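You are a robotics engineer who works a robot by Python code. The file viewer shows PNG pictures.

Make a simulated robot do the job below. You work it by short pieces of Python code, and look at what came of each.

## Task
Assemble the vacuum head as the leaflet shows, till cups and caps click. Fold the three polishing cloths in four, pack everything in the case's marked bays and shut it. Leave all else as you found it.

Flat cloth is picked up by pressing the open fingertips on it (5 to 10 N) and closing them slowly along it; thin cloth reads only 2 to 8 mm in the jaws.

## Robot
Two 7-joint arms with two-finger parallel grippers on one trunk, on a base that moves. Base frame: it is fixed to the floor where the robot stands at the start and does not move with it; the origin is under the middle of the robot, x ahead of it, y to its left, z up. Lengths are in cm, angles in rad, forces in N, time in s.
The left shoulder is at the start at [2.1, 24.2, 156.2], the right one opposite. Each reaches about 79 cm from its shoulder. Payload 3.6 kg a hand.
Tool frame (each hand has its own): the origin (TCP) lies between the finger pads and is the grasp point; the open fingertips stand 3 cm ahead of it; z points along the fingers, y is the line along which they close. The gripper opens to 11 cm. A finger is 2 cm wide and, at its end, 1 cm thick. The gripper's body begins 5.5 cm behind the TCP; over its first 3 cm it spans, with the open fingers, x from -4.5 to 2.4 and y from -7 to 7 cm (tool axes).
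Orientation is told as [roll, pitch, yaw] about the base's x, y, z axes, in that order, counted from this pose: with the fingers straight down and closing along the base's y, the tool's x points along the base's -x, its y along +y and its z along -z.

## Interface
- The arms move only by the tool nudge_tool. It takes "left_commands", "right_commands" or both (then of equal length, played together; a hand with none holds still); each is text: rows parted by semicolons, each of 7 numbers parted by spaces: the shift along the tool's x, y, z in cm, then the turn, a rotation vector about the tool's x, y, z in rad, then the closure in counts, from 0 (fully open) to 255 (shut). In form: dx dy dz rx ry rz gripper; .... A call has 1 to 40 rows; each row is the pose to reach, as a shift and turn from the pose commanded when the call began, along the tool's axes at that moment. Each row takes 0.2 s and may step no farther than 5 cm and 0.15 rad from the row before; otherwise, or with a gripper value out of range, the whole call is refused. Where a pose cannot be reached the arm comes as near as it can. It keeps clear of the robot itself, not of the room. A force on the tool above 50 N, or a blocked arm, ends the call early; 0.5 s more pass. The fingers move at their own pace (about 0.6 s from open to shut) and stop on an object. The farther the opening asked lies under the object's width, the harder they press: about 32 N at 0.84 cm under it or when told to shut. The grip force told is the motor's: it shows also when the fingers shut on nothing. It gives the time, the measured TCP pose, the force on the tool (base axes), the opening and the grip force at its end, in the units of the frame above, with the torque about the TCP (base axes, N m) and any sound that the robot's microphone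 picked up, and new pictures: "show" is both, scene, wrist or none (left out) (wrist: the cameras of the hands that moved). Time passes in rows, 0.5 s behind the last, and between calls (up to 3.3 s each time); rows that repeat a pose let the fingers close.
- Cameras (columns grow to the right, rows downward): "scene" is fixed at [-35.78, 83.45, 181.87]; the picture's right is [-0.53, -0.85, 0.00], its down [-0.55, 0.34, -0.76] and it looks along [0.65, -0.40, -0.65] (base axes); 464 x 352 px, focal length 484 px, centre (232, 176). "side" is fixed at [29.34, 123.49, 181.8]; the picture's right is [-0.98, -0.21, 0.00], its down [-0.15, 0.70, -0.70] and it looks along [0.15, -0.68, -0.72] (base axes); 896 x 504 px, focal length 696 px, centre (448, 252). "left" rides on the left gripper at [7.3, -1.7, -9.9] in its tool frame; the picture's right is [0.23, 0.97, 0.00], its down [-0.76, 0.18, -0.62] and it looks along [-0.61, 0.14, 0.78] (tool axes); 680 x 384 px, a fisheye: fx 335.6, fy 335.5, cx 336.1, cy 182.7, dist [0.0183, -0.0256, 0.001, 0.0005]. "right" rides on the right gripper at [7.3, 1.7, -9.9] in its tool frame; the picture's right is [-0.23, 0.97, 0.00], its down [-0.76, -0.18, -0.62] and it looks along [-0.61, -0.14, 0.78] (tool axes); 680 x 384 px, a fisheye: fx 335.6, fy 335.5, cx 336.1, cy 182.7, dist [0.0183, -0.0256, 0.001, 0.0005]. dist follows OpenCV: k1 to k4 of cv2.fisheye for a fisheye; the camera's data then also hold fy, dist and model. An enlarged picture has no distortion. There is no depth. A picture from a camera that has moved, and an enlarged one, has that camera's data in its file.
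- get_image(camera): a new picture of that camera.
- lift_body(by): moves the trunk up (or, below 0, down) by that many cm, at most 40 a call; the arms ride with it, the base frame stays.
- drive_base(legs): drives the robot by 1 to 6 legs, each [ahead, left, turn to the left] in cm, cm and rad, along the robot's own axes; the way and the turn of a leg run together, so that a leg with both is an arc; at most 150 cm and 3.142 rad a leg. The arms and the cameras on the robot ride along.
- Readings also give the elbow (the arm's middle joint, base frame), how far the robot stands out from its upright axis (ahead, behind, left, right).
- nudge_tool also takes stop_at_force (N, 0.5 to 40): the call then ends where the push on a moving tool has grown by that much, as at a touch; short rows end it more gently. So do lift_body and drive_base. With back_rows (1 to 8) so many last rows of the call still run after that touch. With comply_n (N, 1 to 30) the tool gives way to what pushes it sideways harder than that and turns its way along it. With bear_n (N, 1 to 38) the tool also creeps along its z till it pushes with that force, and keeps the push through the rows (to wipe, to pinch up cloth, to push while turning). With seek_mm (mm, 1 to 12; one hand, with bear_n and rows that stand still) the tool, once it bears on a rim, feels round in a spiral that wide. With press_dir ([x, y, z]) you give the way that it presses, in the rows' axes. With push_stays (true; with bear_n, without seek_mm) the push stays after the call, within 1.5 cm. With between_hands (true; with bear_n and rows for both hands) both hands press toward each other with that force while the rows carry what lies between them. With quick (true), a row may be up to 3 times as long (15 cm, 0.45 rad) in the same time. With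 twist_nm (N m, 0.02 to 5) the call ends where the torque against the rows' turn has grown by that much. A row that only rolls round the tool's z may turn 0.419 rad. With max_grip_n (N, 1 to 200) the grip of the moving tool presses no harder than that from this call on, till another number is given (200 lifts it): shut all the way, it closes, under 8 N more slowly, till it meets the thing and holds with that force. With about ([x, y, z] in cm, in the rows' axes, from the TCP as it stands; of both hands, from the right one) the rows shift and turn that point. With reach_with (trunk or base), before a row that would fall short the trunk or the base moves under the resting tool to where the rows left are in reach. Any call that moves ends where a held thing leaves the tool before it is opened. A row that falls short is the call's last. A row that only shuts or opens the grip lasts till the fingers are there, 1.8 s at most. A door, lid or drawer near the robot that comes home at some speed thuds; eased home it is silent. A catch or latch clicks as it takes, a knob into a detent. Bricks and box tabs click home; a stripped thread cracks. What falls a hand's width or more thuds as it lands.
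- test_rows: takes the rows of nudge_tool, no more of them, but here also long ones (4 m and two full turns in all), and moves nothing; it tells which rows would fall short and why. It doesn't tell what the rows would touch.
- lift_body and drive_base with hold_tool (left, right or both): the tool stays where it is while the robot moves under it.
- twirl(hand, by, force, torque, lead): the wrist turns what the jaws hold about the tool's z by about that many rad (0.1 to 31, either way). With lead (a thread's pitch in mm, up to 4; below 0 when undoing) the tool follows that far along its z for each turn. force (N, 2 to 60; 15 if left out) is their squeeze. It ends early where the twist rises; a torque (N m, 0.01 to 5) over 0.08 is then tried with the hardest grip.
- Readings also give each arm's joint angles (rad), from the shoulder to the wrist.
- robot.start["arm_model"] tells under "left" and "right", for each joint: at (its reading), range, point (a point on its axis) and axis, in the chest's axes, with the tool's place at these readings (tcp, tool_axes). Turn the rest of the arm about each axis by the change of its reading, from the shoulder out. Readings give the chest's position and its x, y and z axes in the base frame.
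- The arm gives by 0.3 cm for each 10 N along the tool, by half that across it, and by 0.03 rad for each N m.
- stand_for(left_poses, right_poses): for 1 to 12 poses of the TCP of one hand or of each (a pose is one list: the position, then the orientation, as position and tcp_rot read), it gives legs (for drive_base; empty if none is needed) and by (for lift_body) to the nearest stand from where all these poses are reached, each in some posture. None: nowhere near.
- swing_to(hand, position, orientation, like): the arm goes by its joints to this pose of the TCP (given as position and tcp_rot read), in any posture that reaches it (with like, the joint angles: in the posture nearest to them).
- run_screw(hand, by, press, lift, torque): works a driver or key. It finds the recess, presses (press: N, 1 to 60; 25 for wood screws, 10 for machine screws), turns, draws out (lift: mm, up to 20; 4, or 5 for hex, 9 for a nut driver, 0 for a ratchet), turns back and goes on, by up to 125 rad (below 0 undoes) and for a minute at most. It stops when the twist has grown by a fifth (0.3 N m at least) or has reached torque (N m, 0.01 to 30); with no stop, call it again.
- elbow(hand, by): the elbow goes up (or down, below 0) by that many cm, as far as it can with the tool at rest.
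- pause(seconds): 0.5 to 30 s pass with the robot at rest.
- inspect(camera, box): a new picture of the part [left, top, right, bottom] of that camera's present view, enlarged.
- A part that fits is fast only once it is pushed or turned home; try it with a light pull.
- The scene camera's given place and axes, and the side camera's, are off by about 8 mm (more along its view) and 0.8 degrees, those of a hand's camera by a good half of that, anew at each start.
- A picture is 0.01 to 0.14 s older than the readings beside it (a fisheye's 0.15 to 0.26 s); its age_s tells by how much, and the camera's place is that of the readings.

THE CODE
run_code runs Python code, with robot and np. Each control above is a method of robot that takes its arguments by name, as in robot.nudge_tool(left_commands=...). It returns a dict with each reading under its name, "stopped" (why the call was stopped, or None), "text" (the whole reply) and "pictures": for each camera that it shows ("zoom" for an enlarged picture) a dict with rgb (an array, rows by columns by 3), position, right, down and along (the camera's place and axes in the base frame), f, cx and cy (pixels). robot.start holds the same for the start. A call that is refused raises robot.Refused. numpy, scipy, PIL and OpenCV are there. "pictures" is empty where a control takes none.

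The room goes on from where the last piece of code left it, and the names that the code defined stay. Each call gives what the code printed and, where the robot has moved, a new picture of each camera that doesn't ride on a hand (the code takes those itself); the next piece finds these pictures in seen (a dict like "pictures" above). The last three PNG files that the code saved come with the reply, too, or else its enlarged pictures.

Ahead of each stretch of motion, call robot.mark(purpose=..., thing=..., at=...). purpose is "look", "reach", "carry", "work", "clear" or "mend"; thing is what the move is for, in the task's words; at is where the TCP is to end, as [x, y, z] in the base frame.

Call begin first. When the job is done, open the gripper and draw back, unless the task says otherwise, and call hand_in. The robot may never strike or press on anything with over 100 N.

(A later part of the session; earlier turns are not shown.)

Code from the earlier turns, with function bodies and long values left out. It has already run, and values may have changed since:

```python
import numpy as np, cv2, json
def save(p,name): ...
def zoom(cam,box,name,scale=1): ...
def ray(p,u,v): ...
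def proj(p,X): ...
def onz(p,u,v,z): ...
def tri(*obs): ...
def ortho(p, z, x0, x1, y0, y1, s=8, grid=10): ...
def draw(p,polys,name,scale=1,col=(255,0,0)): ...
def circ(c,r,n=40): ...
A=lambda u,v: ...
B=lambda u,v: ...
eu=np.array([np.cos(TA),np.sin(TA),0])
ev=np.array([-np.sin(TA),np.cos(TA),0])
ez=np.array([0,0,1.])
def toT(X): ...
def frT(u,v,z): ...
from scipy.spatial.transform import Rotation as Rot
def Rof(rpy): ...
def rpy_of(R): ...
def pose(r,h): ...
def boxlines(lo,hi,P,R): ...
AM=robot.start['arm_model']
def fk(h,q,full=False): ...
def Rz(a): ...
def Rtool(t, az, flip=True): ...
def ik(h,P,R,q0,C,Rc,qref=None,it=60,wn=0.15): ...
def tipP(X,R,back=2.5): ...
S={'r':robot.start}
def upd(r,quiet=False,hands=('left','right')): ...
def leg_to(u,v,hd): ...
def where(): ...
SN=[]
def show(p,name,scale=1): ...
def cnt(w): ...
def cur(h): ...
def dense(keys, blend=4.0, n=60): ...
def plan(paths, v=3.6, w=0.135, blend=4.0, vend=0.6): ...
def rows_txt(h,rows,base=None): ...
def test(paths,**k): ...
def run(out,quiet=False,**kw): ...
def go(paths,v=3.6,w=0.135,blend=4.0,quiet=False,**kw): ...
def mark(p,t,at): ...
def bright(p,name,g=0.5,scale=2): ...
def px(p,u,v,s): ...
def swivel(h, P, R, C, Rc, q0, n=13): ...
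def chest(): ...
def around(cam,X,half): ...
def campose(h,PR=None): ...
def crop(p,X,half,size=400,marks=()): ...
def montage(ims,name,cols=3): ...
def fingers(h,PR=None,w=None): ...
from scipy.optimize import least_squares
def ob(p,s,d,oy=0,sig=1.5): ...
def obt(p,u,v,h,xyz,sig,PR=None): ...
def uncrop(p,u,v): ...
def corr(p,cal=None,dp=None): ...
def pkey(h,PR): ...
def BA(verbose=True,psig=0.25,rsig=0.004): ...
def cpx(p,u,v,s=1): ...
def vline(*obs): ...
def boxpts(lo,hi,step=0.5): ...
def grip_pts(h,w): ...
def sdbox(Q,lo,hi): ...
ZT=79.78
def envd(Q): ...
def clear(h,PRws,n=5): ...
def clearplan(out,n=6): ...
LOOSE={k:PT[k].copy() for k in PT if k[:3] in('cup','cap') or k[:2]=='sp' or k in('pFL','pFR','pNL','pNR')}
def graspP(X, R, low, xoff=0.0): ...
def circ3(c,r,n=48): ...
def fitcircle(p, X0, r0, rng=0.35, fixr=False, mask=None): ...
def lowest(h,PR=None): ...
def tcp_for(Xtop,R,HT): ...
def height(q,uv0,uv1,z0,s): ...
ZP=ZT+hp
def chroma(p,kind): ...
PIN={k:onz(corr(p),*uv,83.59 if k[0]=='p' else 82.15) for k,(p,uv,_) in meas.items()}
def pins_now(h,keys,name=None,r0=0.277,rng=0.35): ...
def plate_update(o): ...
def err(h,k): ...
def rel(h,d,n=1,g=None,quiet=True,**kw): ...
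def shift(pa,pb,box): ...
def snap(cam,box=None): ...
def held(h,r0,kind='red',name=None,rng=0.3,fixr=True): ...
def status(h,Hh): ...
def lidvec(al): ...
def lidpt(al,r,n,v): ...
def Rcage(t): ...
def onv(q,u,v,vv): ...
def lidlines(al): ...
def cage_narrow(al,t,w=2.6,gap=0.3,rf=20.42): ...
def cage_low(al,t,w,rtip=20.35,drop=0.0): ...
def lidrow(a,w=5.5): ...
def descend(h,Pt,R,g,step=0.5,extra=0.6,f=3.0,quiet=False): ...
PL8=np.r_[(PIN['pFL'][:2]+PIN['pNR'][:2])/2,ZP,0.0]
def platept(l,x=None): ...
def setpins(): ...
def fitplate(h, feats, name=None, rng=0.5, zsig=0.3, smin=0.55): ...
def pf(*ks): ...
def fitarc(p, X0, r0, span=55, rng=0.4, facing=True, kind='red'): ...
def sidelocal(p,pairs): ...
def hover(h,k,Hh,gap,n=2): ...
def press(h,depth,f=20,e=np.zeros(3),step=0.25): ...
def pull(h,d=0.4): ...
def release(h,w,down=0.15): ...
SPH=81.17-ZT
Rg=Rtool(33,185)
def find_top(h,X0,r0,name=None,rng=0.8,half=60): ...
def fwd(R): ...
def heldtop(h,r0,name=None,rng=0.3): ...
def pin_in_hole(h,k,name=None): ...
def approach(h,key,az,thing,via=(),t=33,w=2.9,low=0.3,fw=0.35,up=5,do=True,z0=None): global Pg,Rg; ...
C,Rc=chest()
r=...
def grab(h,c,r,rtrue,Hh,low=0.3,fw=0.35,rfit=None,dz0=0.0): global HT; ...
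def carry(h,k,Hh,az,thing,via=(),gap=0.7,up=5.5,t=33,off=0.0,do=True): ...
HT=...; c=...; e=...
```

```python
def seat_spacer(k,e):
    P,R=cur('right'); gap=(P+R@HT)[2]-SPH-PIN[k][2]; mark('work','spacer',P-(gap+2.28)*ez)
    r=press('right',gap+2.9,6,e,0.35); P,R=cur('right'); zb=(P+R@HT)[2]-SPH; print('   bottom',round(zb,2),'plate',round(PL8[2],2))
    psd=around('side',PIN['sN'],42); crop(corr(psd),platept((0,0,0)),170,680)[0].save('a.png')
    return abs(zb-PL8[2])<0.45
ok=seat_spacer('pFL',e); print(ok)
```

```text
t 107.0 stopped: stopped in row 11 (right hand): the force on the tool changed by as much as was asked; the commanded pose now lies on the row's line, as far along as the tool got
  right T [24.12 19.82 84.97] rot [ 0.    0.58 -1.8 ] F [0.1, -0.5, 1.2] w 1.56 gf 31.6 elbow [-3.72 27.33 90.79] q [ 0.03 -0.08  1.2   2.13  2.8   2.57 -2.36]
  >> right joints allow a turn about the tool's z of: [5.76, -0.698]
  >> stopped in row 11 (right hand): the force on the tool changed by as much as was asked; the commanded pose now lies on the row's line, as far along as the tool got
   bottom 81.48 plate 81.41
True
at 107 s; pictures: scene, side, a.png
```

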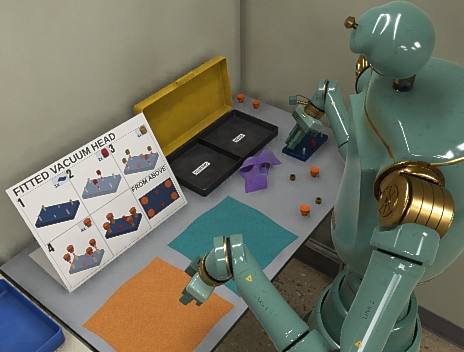

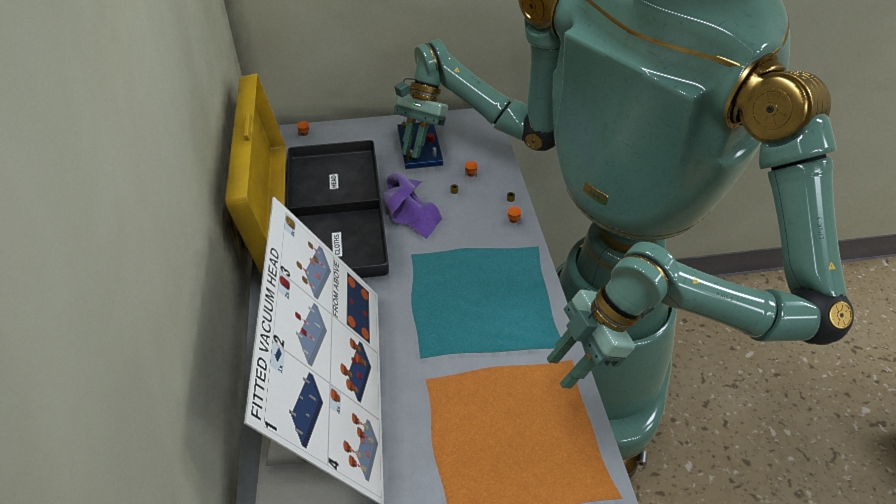

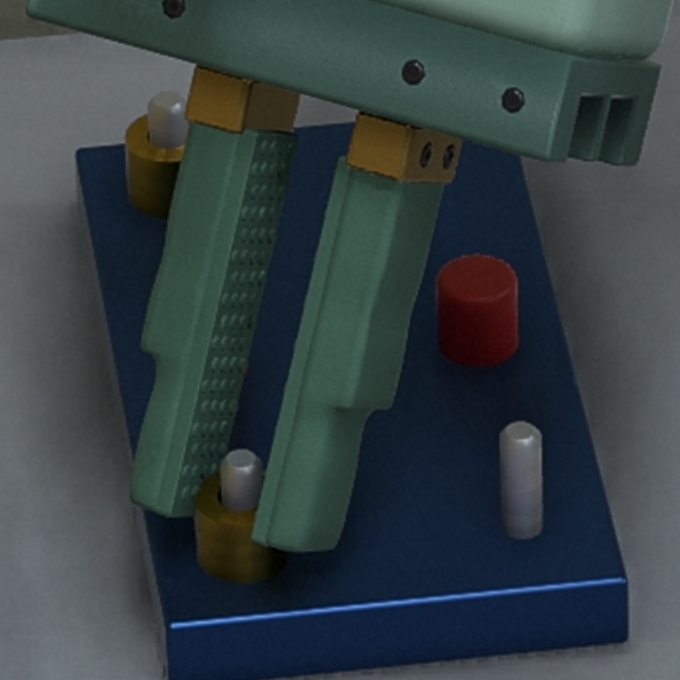

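```python
P,R=cur('right'); mark('clear','spacer',P+12*ez); release('right',2.9,0.0)
upd(robot.lift_body(by=12)); where()
C,Rc=chest(); print('shoulder',toT(C+Rc@np.array([2,-24.2,0])))
for key,az in (('sp1',215),('sp1',240),('sp2',240),('sp2',260),('cupB',260)):
    print(key,az); approach('right',key,az,'spacer',up=0.01,do=False)
```

```text
t 109.8 stopped: None
  left T [  8.16  90.06 104.9 ] rot [ 0.   -0.53  0.54] F [-0.1, -0.1, 0.1] w 3.84 gf 0.1 elbow [-29.18  94.68 117.3 ] q [ 0.63  0.86 -0.77  2.02  1.24 -1.55  0.94]
  right T [24.14 19.86 96.89] rot [ 0.    0.58 -1.81] F [0.2, 0.0, -0.4] w 2.89 gf 0.0 elbow [ -5.05  25.6  103.01] q [-0.03 -0.05  1.11  2.1   2.86  2.46 -2.22]
base T [-19.67  45.57] hd 0.544 chest [-18.68  46.76 134.35] [50.0, 30.0, 54.0, 54.0]
shoulder [ -4.48  27.06 134.26]
sp1 215
  clearance: [('finger', 'table', 0.3), ('finger', 'purple', 1.99), ('finger', 'cupA', 3.18), ('body', 'cupA', 4.06)]
  clearance: [('finger', 'sp1', 3.04), ('finger', 'cupA', 3.05), ('finger', 'table', 3.6), ('finger', 'purple', 3.87), ('finger', 'plate', 6.43), ('finger', 'pNL', 6.57)]
9 rows: right hand would fall short: row 1, 2, 3, 4, 5, 6, 7, 8, 9 (row 1: the arm would meet the robot's body; short by 0.6 cm and 0.017 rad; another posture of the arm reaches the last pose; with reach_with the robot looks for a place from which the rows are in reach)
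sp1 240
  clearance: [('finger', 'table', 0.3), ('finger', 'purple', 1.71), ('finger', 'cupA', 3.19), ('body', 'purple', 3.42)]
  clearance: [('finger', 'purple', 2.87), ('finger', 'sp1', 3.04), ('finger', 'cupA', 3.06), ('finger', 'table', 3.6), ('finger', 'plate', 6.1), ('body', 'pNL', 6.36)]
8 rows: right hand would fall short: row 1, 2, 3, 4, 5, 6, 7, 8 (row 1: the arm would meet the robot's body; short by 0.3 cm and 0.0 rad; another posture of the arm reaches the last pose; with reach_with the robot looks for a place from which the rows are in reach)
sp2 240
  clearance: [('finger', 'table', 0.3), ('finger', 'cupB', 3.45), ('body', 'cupA', 5.89), ('body', 'table', 6.67)]
  clearance: [('finger', 'sp2', 3.04), ('finger', 'table', 3.6), ('finger', 'cupB', 6.11), ('finger', 'cupA', 6.48), ('finger', 'purple', 7.23), ('finger', 'pNL', 8.05)]
11 rows: right hand would fall short: row 1, 2, 3, 4, 5, 6, 7, 8, 9, 10, 11 (row 1: the arm would meet the robot's body; short by 0.4 cm and 0.0 rad; another posture of the arm reaches the last pose; with reach_with the robot looks for a place from which the rows are in reach)
sp2 260
  clearance: [('finger', 'table', 0.3), ('finger', 'cupB', 4.07), ('body', 'cupA', 4.83), ('finger', 'cupA', 6.63)]
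  clearance: [('finger', 'sp2', 3.04), ('finger', 'table', 3.6), ('finger', 'cupA', 6.27), ('finger', 'cupB', 6.66), ('finger', 'purple', 7.11), ('body', 'cupA', 7.58)]
11 rows: right hand would fall short: row 2, 3, 4, 5, 6, 7, 8, 9, 10, 11 (row 2: the arm would meet the robot's body; short by 3.3 cm and 0.052 rad; another posture of the arm reaches the last pose; with reach_with the robot looks for a place from which the rows are in reach)
cupB 260
  clearance: [('finger', 'table', 0.3), ('finger', 'sp2', 4.23), ('body', 'sp2', 5.27), ('box', 'sp2', 5.5)]
  clearance: [('finger', 'cupB', 1.74), ('finger', 'table', 3.6), ('finger', 'sp2', 4.1), ('finger', 'purple', 6.87), ('finger', 'cupA', 8.16), ('finger', 'sp1', 8.32)]
12 rows: right hand would fall short: row 2, 3, 4, 5, 6, 7, 8, 9, 10, 11, 12 (row 2: the arm would meet the robot's body; short by 3.3 cm and 0.052 rad; another posture of the arm reaches the last pose; with reach_with the robot looks for a place from which the rows are in reach)
at 110 s; pictures: scene, side
```

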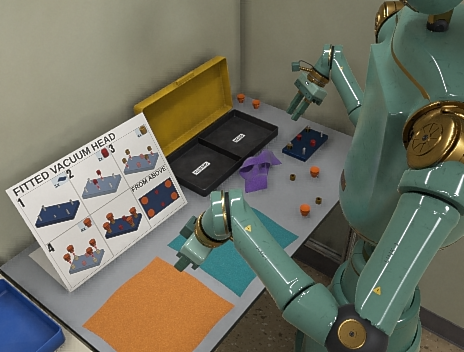

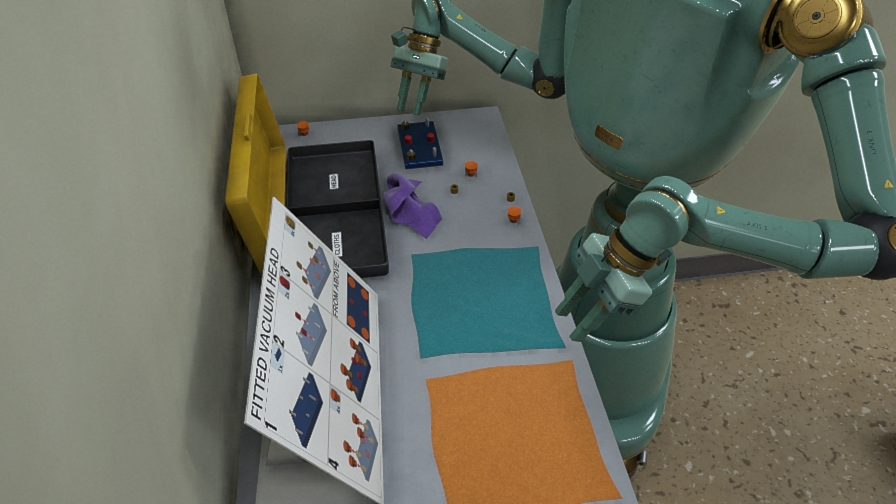

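```python
def postures(h,P,R,C=None,Rc=None,n=24,seed=0):
    if C is None: C,Rc=chest()
    rg=np.array(AM[h]['range']); rs=np.random.RandomState(seed); res=[]
    for i in range(n):
        sgn=1 if i%2 else -1
        q0=np.array([rs.uniform(-.5,1),rs.uniform(0,1),rs.uniform(-1,1.3),rs.uniform(.8,2.3),rs.uniform(-2.8,2.8),sgn*rs.uniform(1,2.5),rs.uniform(-2.5,2.5)])
        q,e,pts=ik(h,P,R,q0,C,Rc,it=40)
        if e<0.1: res.append((q,toT(pts[3])))
    return res
def elbowIK(h,P,R,q2,br,C=None,Rc=None):
    # posture with shoulder abduction q2, wrist branch br; joint limits of the wrist lifted
    if C is None: C,Rc=chest()
    Pl=Rc.T@(P-C); Rl=Rc.T@R; best=None
    for q5 in (-2,0,2):
        for q7 in (-1.5,1.5):
            def f(x):
                p,r=fk(h,np.r_[x[0],q2,x[1:]]); return np.r_[(Pl-p)/30,Rot.from_matrix(Rl@r.T).as_rotvec()]
            s=least_squares(f,[0.1,0.2,1.7,q5,br*1.5,q7],bounds=([-1.15,-2.56,0.03,-7,min(0,br*3.14),-7],[2.9,2.56,2.51,7,max(0,br*3.14),7]),max_nfev=40)
            if s.cost<1e-6:
                q=np.r_[s.x[0],q2,s.x[1:]]; q[[4,6]]=(q[[4,6]]+np.pi)%(2*np.pi)-np.pi
                return q,toT(Rc@fk(h,q,True)[2][3]+C)
    return None
for key,X in (('sp1',LOOSE['sp1']),('sp2',LOOSE['sp2']),('cupB',LOOSE['cupB']),('pNR',PIN['pNR']),('pNL',PIN['pNL'])):
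    for az in (150,190,230,270):
        R=Rtool(33,az); P=graspP(X-1.4*ez,R,0.3); s=''
        for br in (1,-1):
            o=elbowIK('right',P,R,0.3,br); s+=('  %s el %s'%(o[0],o[1]) if o else '  none')
        print(key,az,s)
```

```text
sp1 150   [-0.39  0.3  -0.39  1.95  2.12  1.73  1.08] el [ -9.01  14.83 105.8 ]  [-0.39  0.3  -0.39  1.95  0.04 -1.73 -1.  ] el [ -9.01  14.83 105.8 ]
sp1 190   [-0.63  0.3  -0.15  2.03  2.57  1.03  0.57] el [-14.05  11.06 109.1 ]  [-0.63  0.3  -0.15  2.03 -0.02 -1.03 -2.02] el [-14.05  11.06 109.1 ]
sp1 230   [-0.67  0.3   0.11  1.98 -2.81  0.87 -0.68] el [-14.31  10.04 109.88]  [-0.67  0.3   0.11  1.98  0.79 -0.87  2.92] el [-14.31  10.04 109.88]
sp1 270   [-0.48  0.3   0.28  1.82 -2.58  1.44 -1.79] el [ -9.92  12.17 107.26]  [-0.48  0.3   0.28  1.82  1.39 -1.44  2.18] el [ -9.92  12.17 107.26]
sp2 150   [-0.39  0.3  -0.8   1.94  1.82  2.02  1.27] el [-10.08  15.31 105.79]  [-0.39  0.3  -0.8   1.94  0.02 -2.02 -0.53] el [-10.08  15.31 105.79]
sp2 190   [-0.72  0.3  -0.52  2.05  2.07  1.18  0.93] el [-16.81  10.53 110.69]  [-0.72  0.3  -0.52  2.05 -0.42 -1.18 -1.57] el [-16.81  10.53 110.69]
sp2 230   [-0.85  0.3  -0.21  2.09  2.96  0.67 -0.13] el [-18.63   8.49 113.38]  [-0.85  0.3  -0.21  2.09  0.16 -0.67 -2.92] el [-18.63   8.49 113.38]
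sp2 270   [-0.75  0.3  -0.    2.04 -2.66  1.08 -1.45] el [-16.14   9.31 111.24]  [-0.75  0.3  -0.    2.04  1.07 -1.08  2.28] el [-16.14   9.31 111.24]
cupB 150   [-0.    0.3  -1.14  1.85  1.82  2.43  1.22] el [ -1.29  21.21 103.68]  [-0.    0.3  -1.14  1.85  0.53 -2.43 -0.07] el [ -1.29  21.21 103.68]
cupB 190   [-0.46  0.3  -0.76  2.01  2.01  1.49  0.87] el [-11.78  14.17 106.68]  [-0.46  0.3  -0.76  2.01 -0.27 -1.49 -1.41] el [-11.77  14.17 106.68]
cupB 230   [-0.67  0.3  -0.41  2.1   2.71  0.9   0.01] el [-15.47  11.   109.73]  [-0.67  0.3  -0.41  2.1   0.05 -0.9  -2.65] el [-15.47  11.   109.73]
cupB 270   [-0.59  0.3  -0.18  2.07 -2.87  1.15 -1.22] el [-13.25  11.63 108.46]  [-0.59  0.3  -0.18  2.07  0.9  -1.15  2.55] el [-13.25  11.63 108.46]
pNR 150   [-0.8   0.3   0.39  1.99  2.83  1.08  0.8 ] el [-16.64   7.77 112.79]  [-0.8   0.3   0.39  1.99  0.27 -1.08 -1.76] el [-16.63   7.77 112.79]
pNR 190   [-0.89  0.3   0.57  1.87 -2.55  0.69 -0.33] el [-17.97   6.45 114.9 ]  [-0.89  0.3   0.57  1.87  0.95 -0.69 -3.11] el [-17.96   6.45 114.9 ]
pNR 230   [-0.69  0.3   0.81  1.62 -2.2   1.3  -1.69] el [-14.2    8.11 111.3 ]  [-0.69  0.3   0.82  1.62  1.66 -1.3   2.18] el [-14.2    8.11 111.3 ]
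pNR 270   [-0.22  0.3   1.12  1.36 -3.14  2.31 -2.96] el [ -3.86  13.79 105.93]  [-0.22  0.3   1.12  1.36  1.7  -2.31  1.88] el [ -3.86  13.79 105.93]
pNL 150   [-0.63  0.3   0.05  2.08  2.44  1.43  0.91] el [-13.69  10.61 109.26]  [-0.63  0.3   0.05  2.08  0.12 -1.43 -1.41] el [-13.69  10.61 109.26]
pNL 190   [-0.8   0.3   0.27  2.06  3.11  0.85  0.19] el [-16.81   8.05 112.64]  [-0.8   0.3   0.27  2.06  0.41 -0.85 -2.51] el [-16.81   8.05 112.64]
pNL 230   [-0.73  0.3   0.5   1.9  -2.39  1.04 -1.18] el [-15.21   8.31 111.58]  [-0.73  0.3   0.5   1.9   1.31 -1.04  2.52] el [-15.21   8.31 111.58]
pNL 270   [-0.45  0.3   0.66  1.69 -2.61  1.81 -2.23] el [ -8.93  11.66 107.37]  [-0.45  0.3   0.66  1.69  1.66 -1.81  2.04] el [ -8.93  11.66 107.37]
at 110 s; pictures: none, as the robot has not moved
```

```python
P,R=cur('right')
for key,az,via in (('sp1',185,[(frT(23,21,95),Rtool(33,190),None)]),('sp1',170,[(frT(23,21,95),Rtool(33,180),None)]),('sp1',200,[(frT(22,21,94),Rtool(33,185),None)]),('sp2',205,[(frT(20,21,94),Rtool(33,185),None)]),('cupB',220,[(frT(20,21,94),Rtool(33,185),None)])):
    print(key,az); approach('right',key,az,'spacer',via=via,up=-0.5,do=False)
```

```text
sp1 185
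  clearance: [('finger', 'table', 0.3), ('finger', 'cupA', 2.19), ('finger', 'purple', 2.93), ('body', 'cupA', 4.06)]
  clearance: [('finger', 'cupA', 2.4), ('finger', 'sp1', 3.04), ('finger', 'table', 3.6), ('finger', 'purple', 5.22), ('finger', 'pNL', 6.3), ('finger', 'pFL', 7.48)]
14 rows: right hand would fall short: row 2, 3, 4, 5, 6, 7, 8, 9, 10, 11, 12, 13, 14 (row 2: the arm would meet the robot's body; short by 0.2 cm and 0.122 rad; another posture of the arm reaches the last pose; with reach_with the robot looks for a place from which the rows are in reach)
sp1 170
  clearance: [('finger', 'table', 0.3), ('finger', 'cupA', 2.1), ('finger', 'purple', 2.74), ('body', 'cupA', 4.17)]
  clearance: [('finger', 'cupA', 2.6), ('finger', 'sp1', 3.04), ('finger', 'table', 3.6), ('finger', 'purple', 5.0), ('finger', 'pNL', 6.49), ('finger', 'pFL', 7.64)]
16 rows: right hand would fall short: row 2, 3, 4, 5, 6, 7, 8, 9, 10, 11, 12, 13, 14, 15, 16 (row 2: the arm would meet the robot's body; short by 0.2 cm and 0.105 rad; another posture of the arm reaches the last pose; with reach_with the robot looks for a place from which the rows are in reach)
sp1 200
  clearance: [('finger', 'table', 0.3), ('finger', 'purple', 2.39), ('finger', 'cupA', 2.65), ('body', 'cupA', 4.06)]
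  clearance: [('finger', 'cupA', 2.6), ('finger', 'sp1', 3.04), ('finger', 'table', 3.6), ('finger', 'purple', 4.55), ('finger', 'pNL', 5.62), ('finger', 'pFL', 6.98)]
15 rows: right hand would fall short: row 2, 3, 4, 5, 6, 7, 8, 9, 10, 11, 12, 13, 14, 15 (row 2: the arm would meet the robot's body; short by 0.3 cm and 0.122 rad; another posture of the arm reaches the last pose; with reach_with the robot looks for a place from which the rows are in reach)
sp2 205
  clearance: [('finger', 'table', 0.3), ('finger', 'cupB', 2.52), ('body', 'table', 6.67), ('box', 'table', 6.78)]
  clearance: [('finger', 'sp2', 3.04), ('finger', 'table', 3.6), ('finger', 'cupB', 4.66), ('finger', 'cupA', 6.19), ('finger', 'purple', 6.47), ('finger', 'pNL', 6.65)]
17 rows: right hand would fall short: row 2, 3, 4, 5, 6, 7, 8, 9, 10, 11, 12, 13, 14, 15, 16, 17 (row 2: the arm would meet the robot's body; short by 0.4 cm and 0.14 rad; another posture of the arm reaches the last pose; with reach_with the robot looks for a place from which the rows are in reach)
cupB 220
  clearance: [('finger', 'table', 0.3), ('finger', 'sp2', 2.92), ('body', 'sp2', 5.28), ('box', 'sp2', 6.48)]
  clearance: [('finger', 'cupB', 1.74), ('finger', 'sp2', 3.2), ('finger', 'table', 3.6), ('finger', 'purple', 6.4), ('finger', 'cupA', 6.54), ('finger', 'pNL', 6.63)]
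18 rows: right hand would fall short: row 2, 3, 4, 5, 6, 7, 8, 9, 10, 11, 12, 13, 14, 15, 16, 17, 18 (row 2: the arm would meet the robot's body; short by 0.4 cm and 0.14 rad; another posture of the arm reaches the last pose; with reach_with the robot looks for a place from which the rows are in reach)
at 110 s; pictures: scene, side
```

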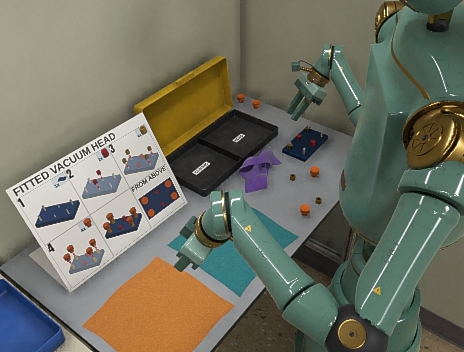

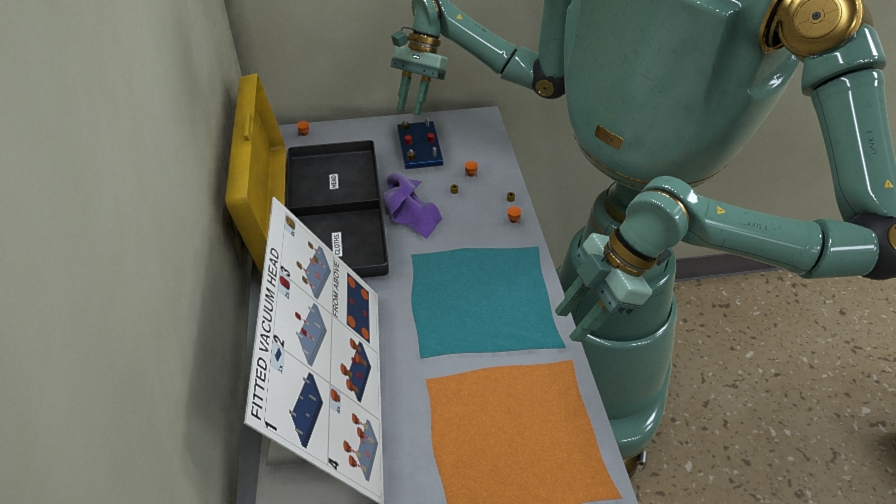

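```python
def simswing(h,q1,n=12,w=None,verbose=True):
    C,Rc=chest(); q0=np.array(S['r'][h+'_joint angles']); L=[]
    for s in np.linspace(0,1,n):
        p,r,pts,ax=fk(h,q0+(q1-q0)*s,True); P=Rc@p+C; R=Rc@r; L.append((P,R,S['r'][h+'_grip_width']))
        if verbose: print('  %.2f tcp'%s,toT(P),'z',np.array([R[:,2]@eu,R[:,2]@ev,R[2,2]]),'wrist',toT(Rc@pts[5]+C),'elbow',toT(Rc@pts[3]+C))
    clear(h,L,5)
Rg=Rtool(33,185); Pg=graspP(np.r_[LOOSE['sp1'][:2],ZT],Rg,0.3)+0.35*fwd(Rg); Ps=Pg-3*fwd(Rg)+10*ez
q1,el=elbowIK('right',Ps,Rg,0.2,1); print(q1,el); simswing('right',q1)
```

```text
[-0.77  0.2  -0.11  2.43  2.43  1.37  0.36] [-18.91  11.52 111.21]
  0.00 tcp [24.11 19.84 96.9 ] z [ 0.31  0.45 -0.84] wrist [ 18.16  11.29 112.79] elbow [ -4.99  25.65 103.  ]
  0.09 tcp [23.83 19.41 95.96] z [ 0.28  0.33 -0.9 ] wrist [ 18.58  13.19 113.12] elbow [ -6.25  24.23 103.14]
  0.18 tcp [23.55 19.18 95.21] z [ 0.26  0.21 -0.94] wrist [ 18.64  15.26 113.14] elbow [ -7.54  22.84 103.39]
  0.27 tcp [23.24 19.22 94.63] z [ 0.26  0.09 -0.96] wrist [ 18.33  17.44 112.9 ] elbow [ -8.84  21.47 103.77]
  0.36 tcp [22.86 19.61 94.17] z [ 0.28 -0.   -0.96] wrist [ 17.61  19.64 112.43] elbow [-10.15  20.13 104.26]
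  0.45 tcp [22.35 20.39 93.8 ] z [ 0.31 -0.07 -0.95] wrist [ 16.48  21.8  111.81] elbow [-11.47  18.81 104.88]
  0.55 tcp [21.62 21.57 93.48] z [ 0.35 -0.12 -0.93] wrist [ 14.93  23.87 111.11] elbow [-12.77  17.52 105.61]
  0.64 tcp [20.61 23.15 93.21] z [ 0.4  -0.14 -0.91] wrist [ 12.98  25.79 110.41] elbow [-14.07  16.26 106.48]
  0.73 tcp [19.22 25.07 92.99] z [ 0.45 -0.13 -0.88] wrist [ 10.67  27.52 109.78] elbow [-15.34  15.03 107.47]
  0.82 tcp [17.41 27.29 92.86] z [ 0.49 -0.09 -0.87] wrist [  8.04  29.04 109.3 ] elbow [-16.58  13.83 108.58]
  0.91 tcp [15.14 29.7  92.89] z [ 0.53 -0.03 -0.85] wrist [  5.16  30.31 109.05] elbow [-17.77  12.65 109.83]
  1.00 tcp [12.41 32.23 93.14] z [ 0.54  0.05 -0.84] wrist [  2.09  31.33 109.07] elbow [-18.91  11.52 111.21]
  clearance: [('finger', 'purple', 5.06), ('finger', 'pNL', 6.3), ('finger', 'pFL', 6.94), ('finger', 'cupA', 7.89), ('finger', 'plate', 8.29)]
at 110 s; pictures: none, as the robot has not moved
```

```python
def swing(h,P,R,like=None):
    r=robot.swing_to(hand=h,position=[float(x) for x in P],orientation=[float(x) for x in rpy_of(R)],**({} if like is None else {'like':[float(x) for x in like]}))
    return upd(r,hands=(h,))
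Ps=Pg-2.8*fwd(Rg)+6.5*ez; q1,el=elbowIK('right',Ps,Rg,0.2,1); print(q1,el); simswing('right',q1,verbose=False)
mark('reach','spacer',Pg); swing('right',Ps,Rg,q1)
c,r=find_top('right',LOOSE['sp1'],0.9,'a.png',0.9)
test({'right':[(Pg,Rg,None)]})
```

```text
[-0.75  0.2  -0.11  2.3   2.45  1.25  0.45] [-18.45  11.82 110.73]
  clearance: [('finger', 'purple', 2.69), ('finger', 'pNL', 4.39), ('finger', 'cupA', 4.58), ('finger', 'pFL', 5.04), ('finger', 'sp1', 5.23)]
t 112.9 stopped: None
  right T [12.65 32.24 89.64] rot [ 0.    0.58 -2.68] F [0.2, -0.2, -0.3] w 2.89 gf 0.1 elbow [-18.26  11.53 110.7 ] q [-0.75  0.21 -0.12  2.31  2.45  1.25  0.46]
   found [16.7  32.2  81.17] r 0.912 score 0.59
4 rows: every row is in reach
at 113 s; pictures: scene, side, a.png
```

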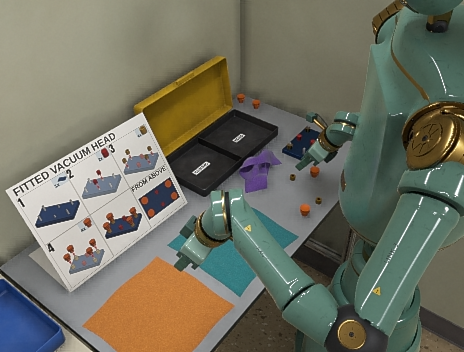

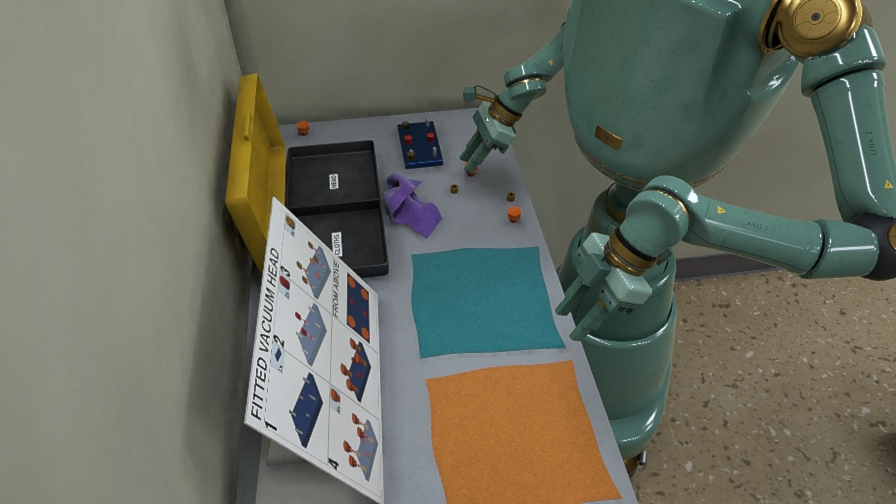

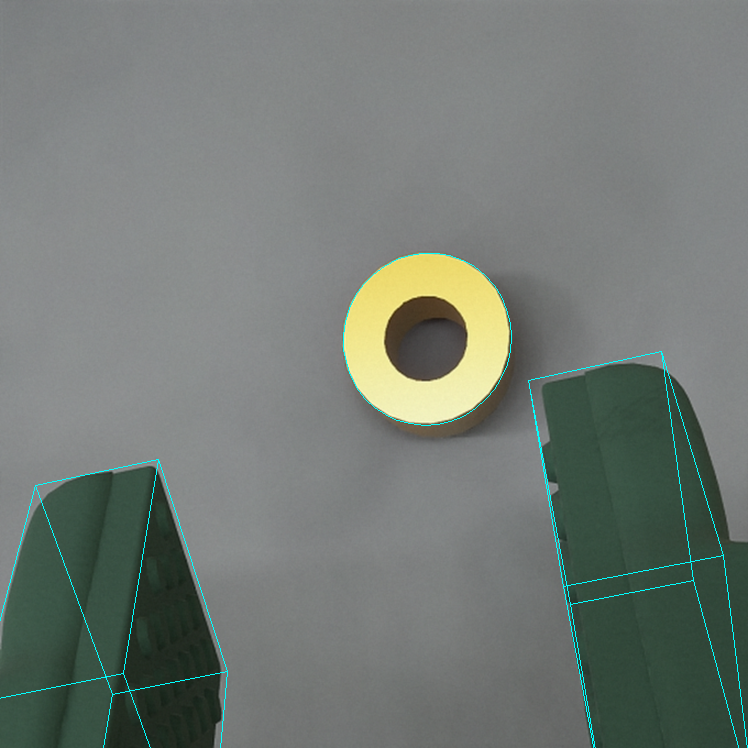

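```python
grab('right',c,(r+0.9)/2,0.9,SPH,0.25); del LOOSE['sp1']
HT=heldtop('right',0.452)
for az in (150,165,135):
    print(az)
    if carry('right','pNR',SPH,az,'spacer',up=6.5): 
        HT=heldtop('right',0.452,'b.png'); e,s,c=pin_in_hole('right','pNR','a.png'); break
```

```text
top by size [16.67 32.19 81.31]
   found [16.62 32.07 81.31] r 0.895 score 0.59
   in tool [-0.17 -0.02  2.25] lowest above base 0.3
   width 1.67 grip 31.6
   part in tool [-0.118, 0.026, 2.284] r 0.447 score 0.59
150
  clearance: [('finger', 'pNR', 0.98), ('finger', 'table', 2.33), ('finger', 'purple', 2.87), ('finger', 'pNL', 3.36), ('finger', 'plate', 3.4), ('finger', 'pFR', 3.61)]
11 rows: every row is in reach
t 117.8 stopped: None
  right T [18.42  9.38 87.6 ] rot [-0.    0.57  2.99] F [0.0, 0.0, -0.3] w 1.67 gf 32.0 elbow [-16.19   6.09 114.  ] q [-0.85  0.35  0.41  2.06  2.85  1.14  0.82]
  >> right joints allow a turn about the tool's z of: [2.269, -5.236]
   part in tool [-0.11, 0.023, 2.289] r 0.446 score 0.59
   pin - hole (u,v) [0.12 0.02] score 0.5 gap 0.54
at 118 s; pictures: scene, side, b.png, a.png
```

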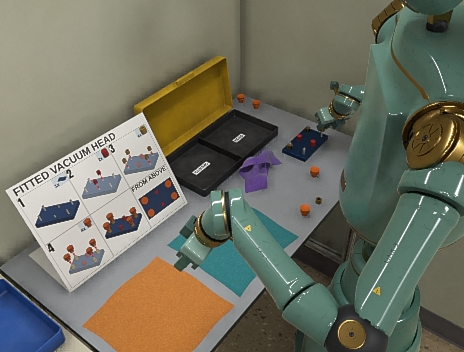

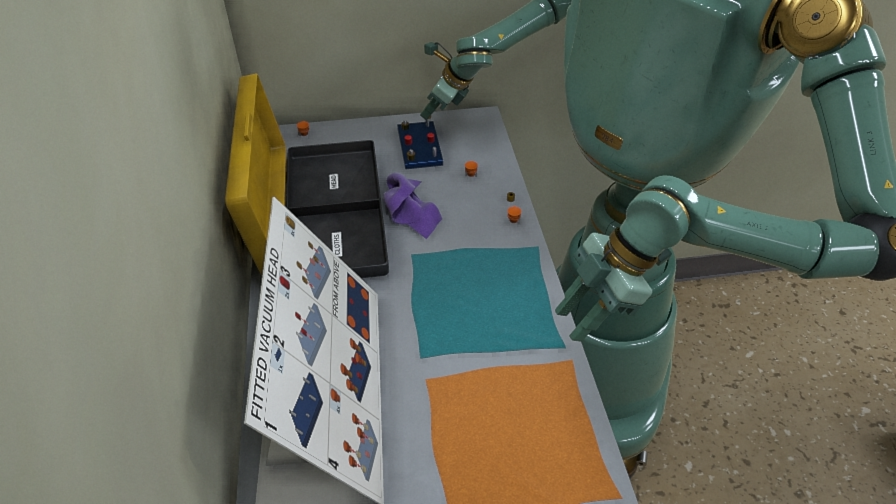

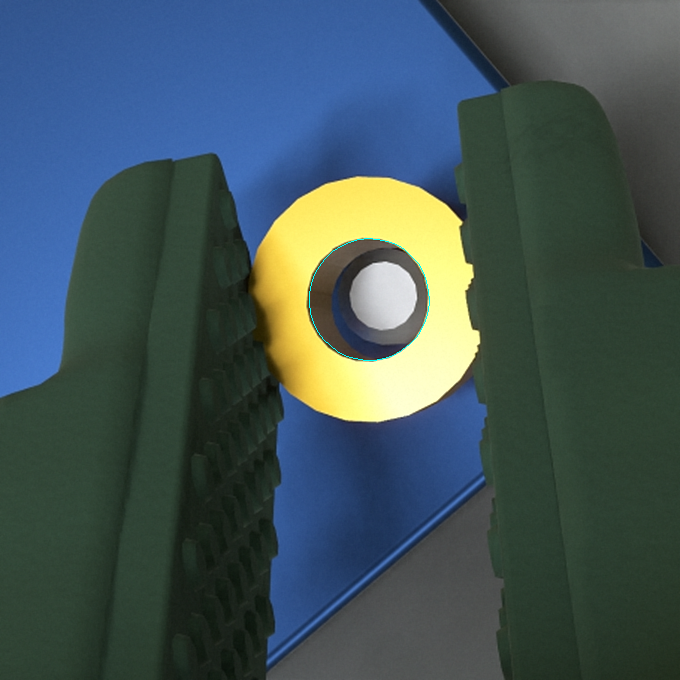

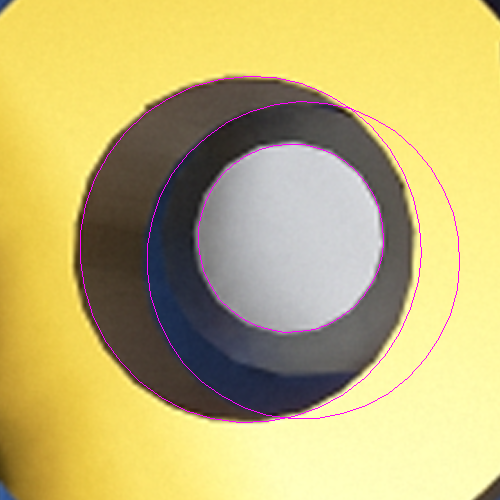

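```python
ok=seat_spacer('pNR',e); print(ok)
if ok:
    P,R=cur('right'); mark('clear','spacer',P+5*ez); release('right',2.9,0.0)
    for az in (200,210,190):
        print(az); approach('right','sp2',az,'spacer',via=[(frT(11,24,92),Rtool(33,175),None)],do=False)
```

```text
t 120.3 stopped: stopped in row 10 (right hand): the force on the tool changed by as much as was asked; the commanded pose now lies on the row's line, as far along as the tool got
  right T [18.6   9.35 85.05] rot [-0.    0.57  3.  ] F [0.3, -0.4, 0.8] w 1.67 gf 31.8 elbow [-15.85   7.26 112.71] q [-0.79  0.33  0.38  1.96  2.84  1.07  0.83]
  >> right joints allow a turn about the tool's z of: [2.269, -5.236]
  >> stopped in row 10 (right hand): the force on the tool changed by as much as was asked; the commanded pose now lies on the row's line, as far along as the tool got
   bottom 81.68 plate 81.41
True
200
  clearance: [('finger', 'table', 0.3), ('finger', 'cupB', 2.51), ('body', 'table', 6.67), ('box', 'table', 6.78)]
  clearance: [('finger', 'pNR', 0.61), ('finger', 'plate', 2.51), ('finger', 'pFR', 2.59), ('finger', 'sp2', 3.04), ('finger', 'cap2', 3.15), ('finger', 'table', 3.6)]
14 rows: every row is in reach
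210
  clearance: [('finger', 'table', 0.3), ('finger', 'cupB', 2.56), ('body', 'table', 6.67), ('box', 'table', 6.78)]
  clearance: [('finger', 'pNR', 0.61), ('finger', 'plate', 2.56), ('finger', 'pFR', 2.61), ('finger', 'sp2', 3.04), ('finger', 'cap2', 3.17), ('finger', 'table', 3.6)]
14 rows: every row is in reach
190
  clearance: [('finger', 'table', 0.3), ('finger', 'cupB', 2.6), ('body', 'table', 6.67), ('box', 'table', 6.78)]
  clearance: [('finger', 'pNR', 0.61), ('finger', 'plate', 2.54), ('finger', 'pFR', 2.6), ('finger', 'sp2', 3.04), ('finger', 'cap2', 3.16), ('finger', 'table', 3.6)]
14 rows: right hand would fall short: row 11 (row 11: the arm would meet the robot's body; short by 2.9 cm and 0.052 rad; another posture of the arm reaches the last pose; with reach_with the robot looks for a place from which the rows are in reach)
at 121 s; pictures: scene, side, a.png
```

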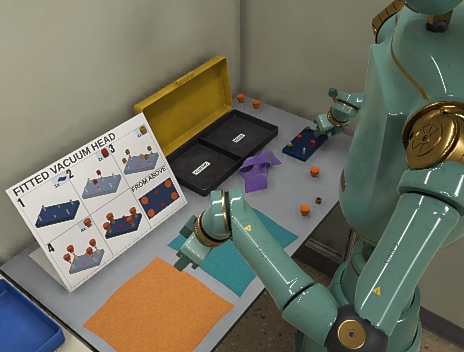

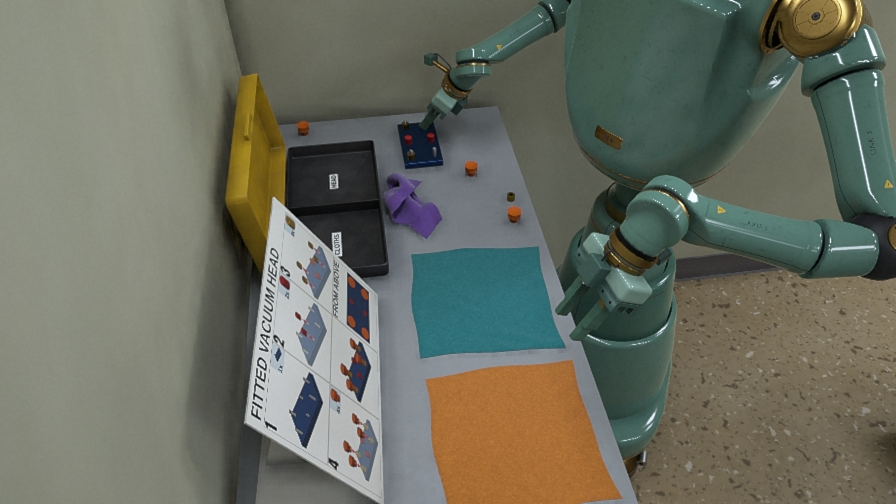

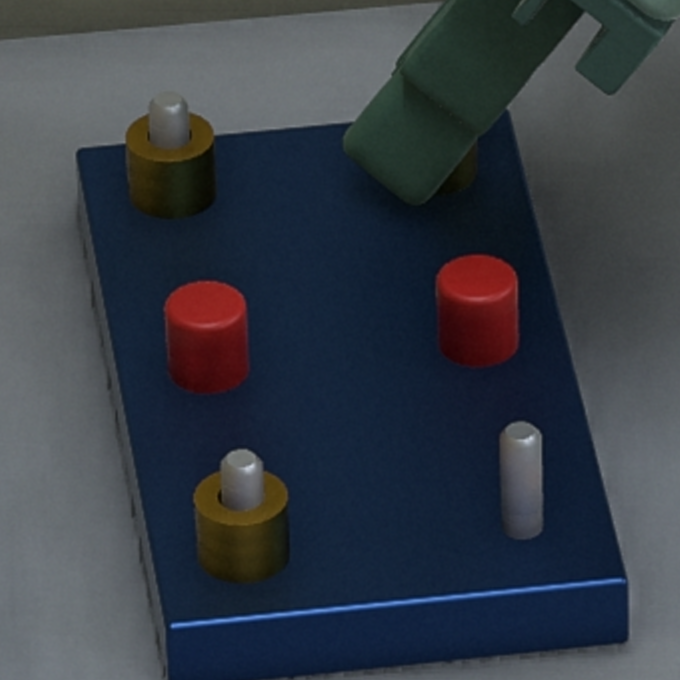

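```python
P,R=cur('right'); Rg=Rtool(33,208); Pg=graspP(np.r_[LOOSE['sp2'][:2],ZT],Rg,0.3)+0.35*fwd(Rg); Ps=Pg-2.0*fwd(Rg)+6*ez
go({'right':[(P+4.5*ez+0.5*ev,R,None)]},quiet=False)
for q2 in (0.15,0.25):
    q1,el=elbowIK('right',Ps,Rg,q2,1); print(q1,el); simswing('right',q1,7)
```

```text
t 121.9 stopped: None
  right T [18.51  9.88 89.51] rot [-0.    0.57  3.  ] F [0.0, -0.2, -0.4] w 2.86 gf 0.1 elbow [-16.37   5.65 114.59] q [-0.87  0.36  0.42  2.13  2.85  1.21  0.79]
  >> right joints allow a turn about the tool's z of: [2.269, -5.236]
[-1.01  0.15 -0.27  2.31  2.46  0.86  0.3 ] [-24.37  10.52 116.46]
  0.00 tcp [18.47  9.9  89.51] z [ 0.47 -0.27 -0.84] wrist [  9.52  14.98 105.49] elbow [-16.34   5.67 114.58]
  0.17 tcp [15.88 13.9  87.94] z [ 0.48 -0.2  -0.85] wrist [  6.79  17.72 104.18] elbow [-17.7    6.4  114.67]
  0.33 tcp [13.14 18.11 86.92] z [ 0.48 -0.12 -0.87] wrist [  3.93  20.47 103.37] elbow [-19.07   7.16 114.85]
  0.50 tcp [10.29 22.48 86.49] z [ 0.49 -0.04 -0.87] wrist [  1.02  23.2  103.06] elbow [-20.43   7.95 115.12]
  0.67 tcp [ 7.41 26.93 86.7 ] z [ 0.49  0.06 -0.87] wrist [ -1.85  25.86 103.25] elbow [-21.77   8.78 115.48]
  0.83 tcp [ 4.58 31.39 87.58] z [ 0.48  0.15 -0.86] wrist [ -4.63  28.44 103.93] elbow [-23.08   9.63 115.93]
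  1.00 tcp [ 1.89 35.77 89.14] z [ 0.48  0.26 -0.84] wrist [ -7.26  30.9  105.07] elbow [-24.37  10.52 116.46]
  clearance: [('finger', 'cupA', 1.55), ('finger', 'cap2', 2.21), ('finger', 'pNR', 2.74), ('finger', 'pNL', 2.97), ('finger', 'table', 3.47)]
[-0.98  0.25 -0.33  2.31  2.38  0.93  0.43] [-22.04   8.53 115.98]
  0.00 tcp [18.47  9.9  89.51] z [ 0.47 -0.27 -0.84] wrist [  9.52  14.98 105.49] elbow [-16.34   5.67 114.58]
  0.17 tcp [16.23 14.03 88.05] z [ 0.48 -0.2  -0.85] wrist [  7.04  17.92 104.22] elbow [-17.25   6.13 114.66]
  0.33 tcp [13.71 18.33 87.07] z [ 0.49 -0.13 -0.86] wrist [  4.33  20.79 103.42] elbow [-18.19   6.6  114.79]
  0.50 tcp [10.95 22.72 86.65] z [ 0.5  -0.04 -0.87] wrist [  1.48  23.55 103.1 ] elbow [-19.14   7.08 114.99]
  0.67 tcp [ 8.01 27.15 86.83] z [ 0.5   0.05 -0.87] wrist [ -1.45  26.18 103.28] elbow [-20.11   7.56 115.25]
  0.83 tcp [ 4.97 31.52 87.66] z [ 0.49  0.15 -0.86] wrist [ -4.39  28.64 103.94] elbow [-21.07   8.04 115.58]
  1.00 tcp [ 1.89 35.77 89.14] z [ 0.48  0.26 -0.84] wrist [ -7.25  30.9  105.07] elbow [-22.04   8.53 115.98]
  clearance: [('finger', 'cupA', 1.39), ('finger', 'cap2', 2.15), ('finger', 'pNL', 2.46), ('finger', 'pNR', 2.74), ('finger', 'plate', 3.58)]
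at 122 s; pictures: scene, side
```

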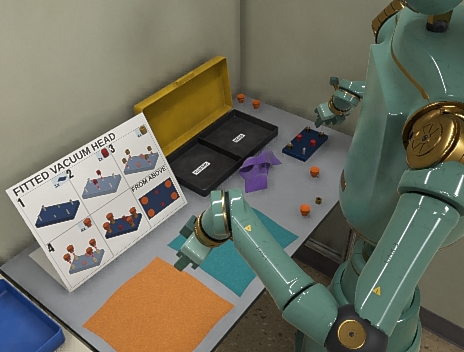

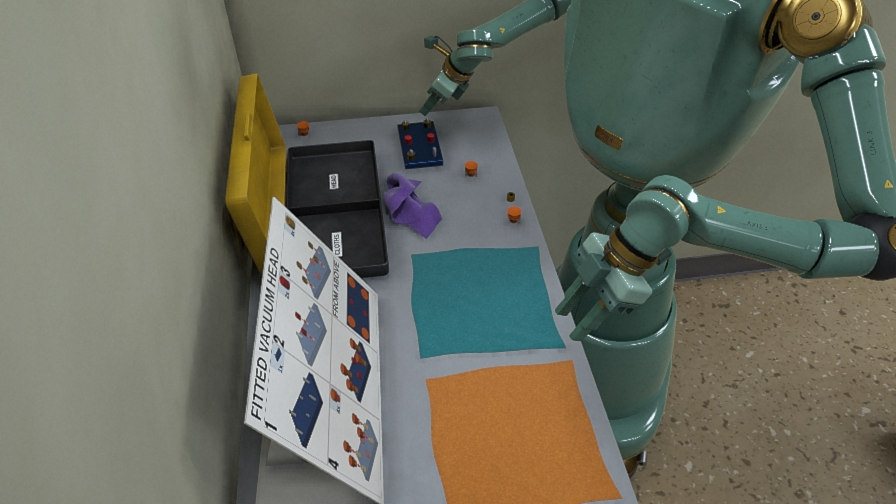

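```python
Ps=Pg-2.0*fwd(Rg)+7.8*ez
q1,el=elbowIK('right',Ps,Rg,0.2,1); print(q1,el); simswing('right',q1,15,verbose=False)
mark('reach','spacer',Pg); swing('right',Ps,Rg,q1)
c,r=find_top('right',LOOSE['sp2'],0.9,'a.png',0.9)
test({'right':[(Pg,Rg,None)]})
```

```text
[-1.02  0.2  -0.3   2.38  2.41  0.94  0.32] [-23.65   9.25 116.9 ]
  clearance: [('finger', 'cupA', 1.94), ('finger', 'cap2', 2.3), ('finger', 'pNR', 2.55), ('finger', 'pNL', 2.88), ('finger', 'plate', 3.63)]
t 123.5 stopped: None
  right T [ 1.91 35.72 90.98] rot [ 0.01  0.58 -2.28] F [-0.1, -0.3, -0.2] w 2.86 gf 0.1 elbow [-22.78   8.46 116.7 ] q [-1.01  0.24 -0.32  2.38  2.37  0.96  0.37]
   found [ 4.62 37.36 81.17] r 0.922 score 0.59
4 rows: every row is in reach
at 123 s; pictures: scene, side, a.png
```

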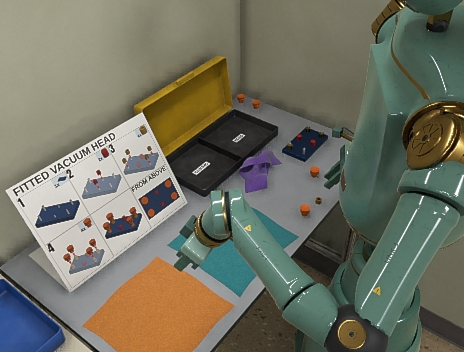

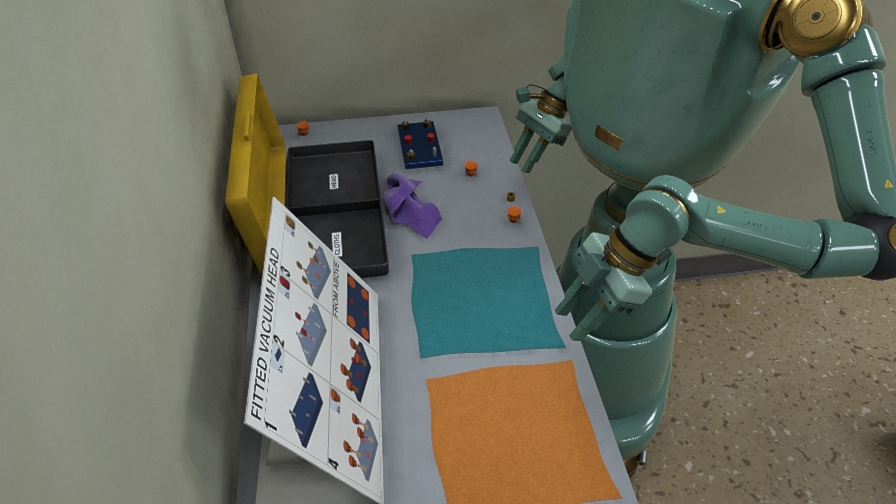

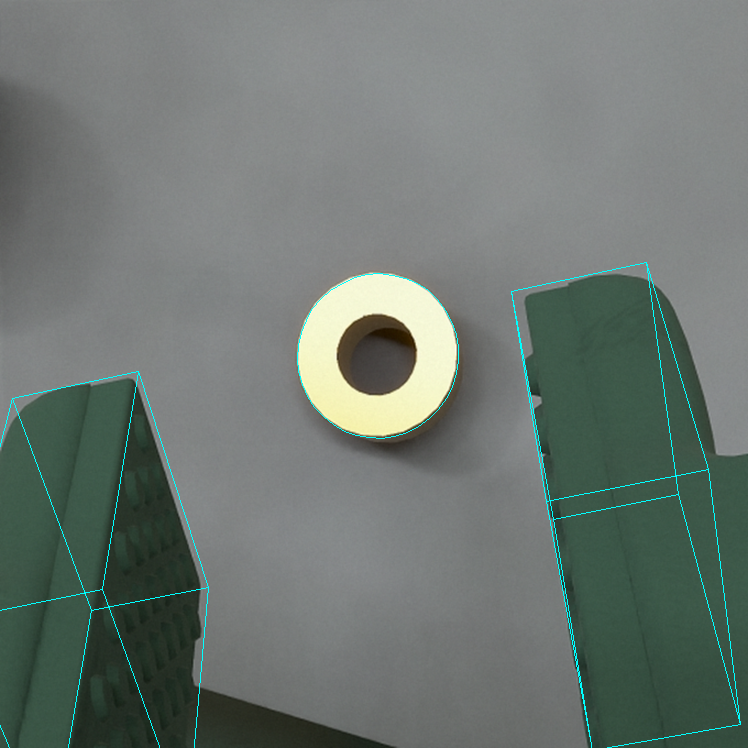

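```python
grab('right',c,(r+0.9)/2,0.9,SPH,0.33); del LOOSE['sp2']
HT=heldtop('right',0.452)
PL8[2]=ZP+0.25; setpins()
for az in (165,150,175):
    print(az)
    if carry('right','pNL',SPH,az,'spacer',up=5.2,via=[(frT(12,29,89),Rtool(33,182),None)]): 
        HT=heldtop('right',0.452,'b.png'); e,s,c=pin_in_hole('right','pNL','a.png'); break
```

```text
top by size [ 4.6  37.33 81.44]
   found [ 4.84 36.94 81.44] r 0.887 score 0.59
   in tool [-0.2   0.54  2.47] lowest above base 0.5
   width 1.67 grip 31.6
   part in tool [-0.146, 0.016, 2.505] r 0.448 score 0.59
165
  clearance: [('finger', 'pNL', 1.33), ('finger', 'table', 2.38), ('finger', 'purple', 2.74), ('finger', 'cupA', 3.54), ('finger', 'cupB', 3.65), ('finger', 'plate', 3.75)]
11 rows: every row is in reach
t 128.0 stopped: None
  right T [18.19 21.1  88.06] rot [-0.01  0.58 -3.03] F [0.0, -0.4, -0.5] w 1.67 gf 32.2 elbow [-16.61  10.24 110.59] q [-0.73  0.24  0.19  2.19  2.65  1.24  0.6 ]
  >> right joints allow a turn about the tool's z of: [0.873, -4.887]
   part in tool [-0.131, 0.019, 2.515] r 0.449 score 0.59
   pin - hole (u,v) [0.1  0.05] score 0.5 gap 0.65
at 128 s; pictures: scene, side, b.png, a.png
```

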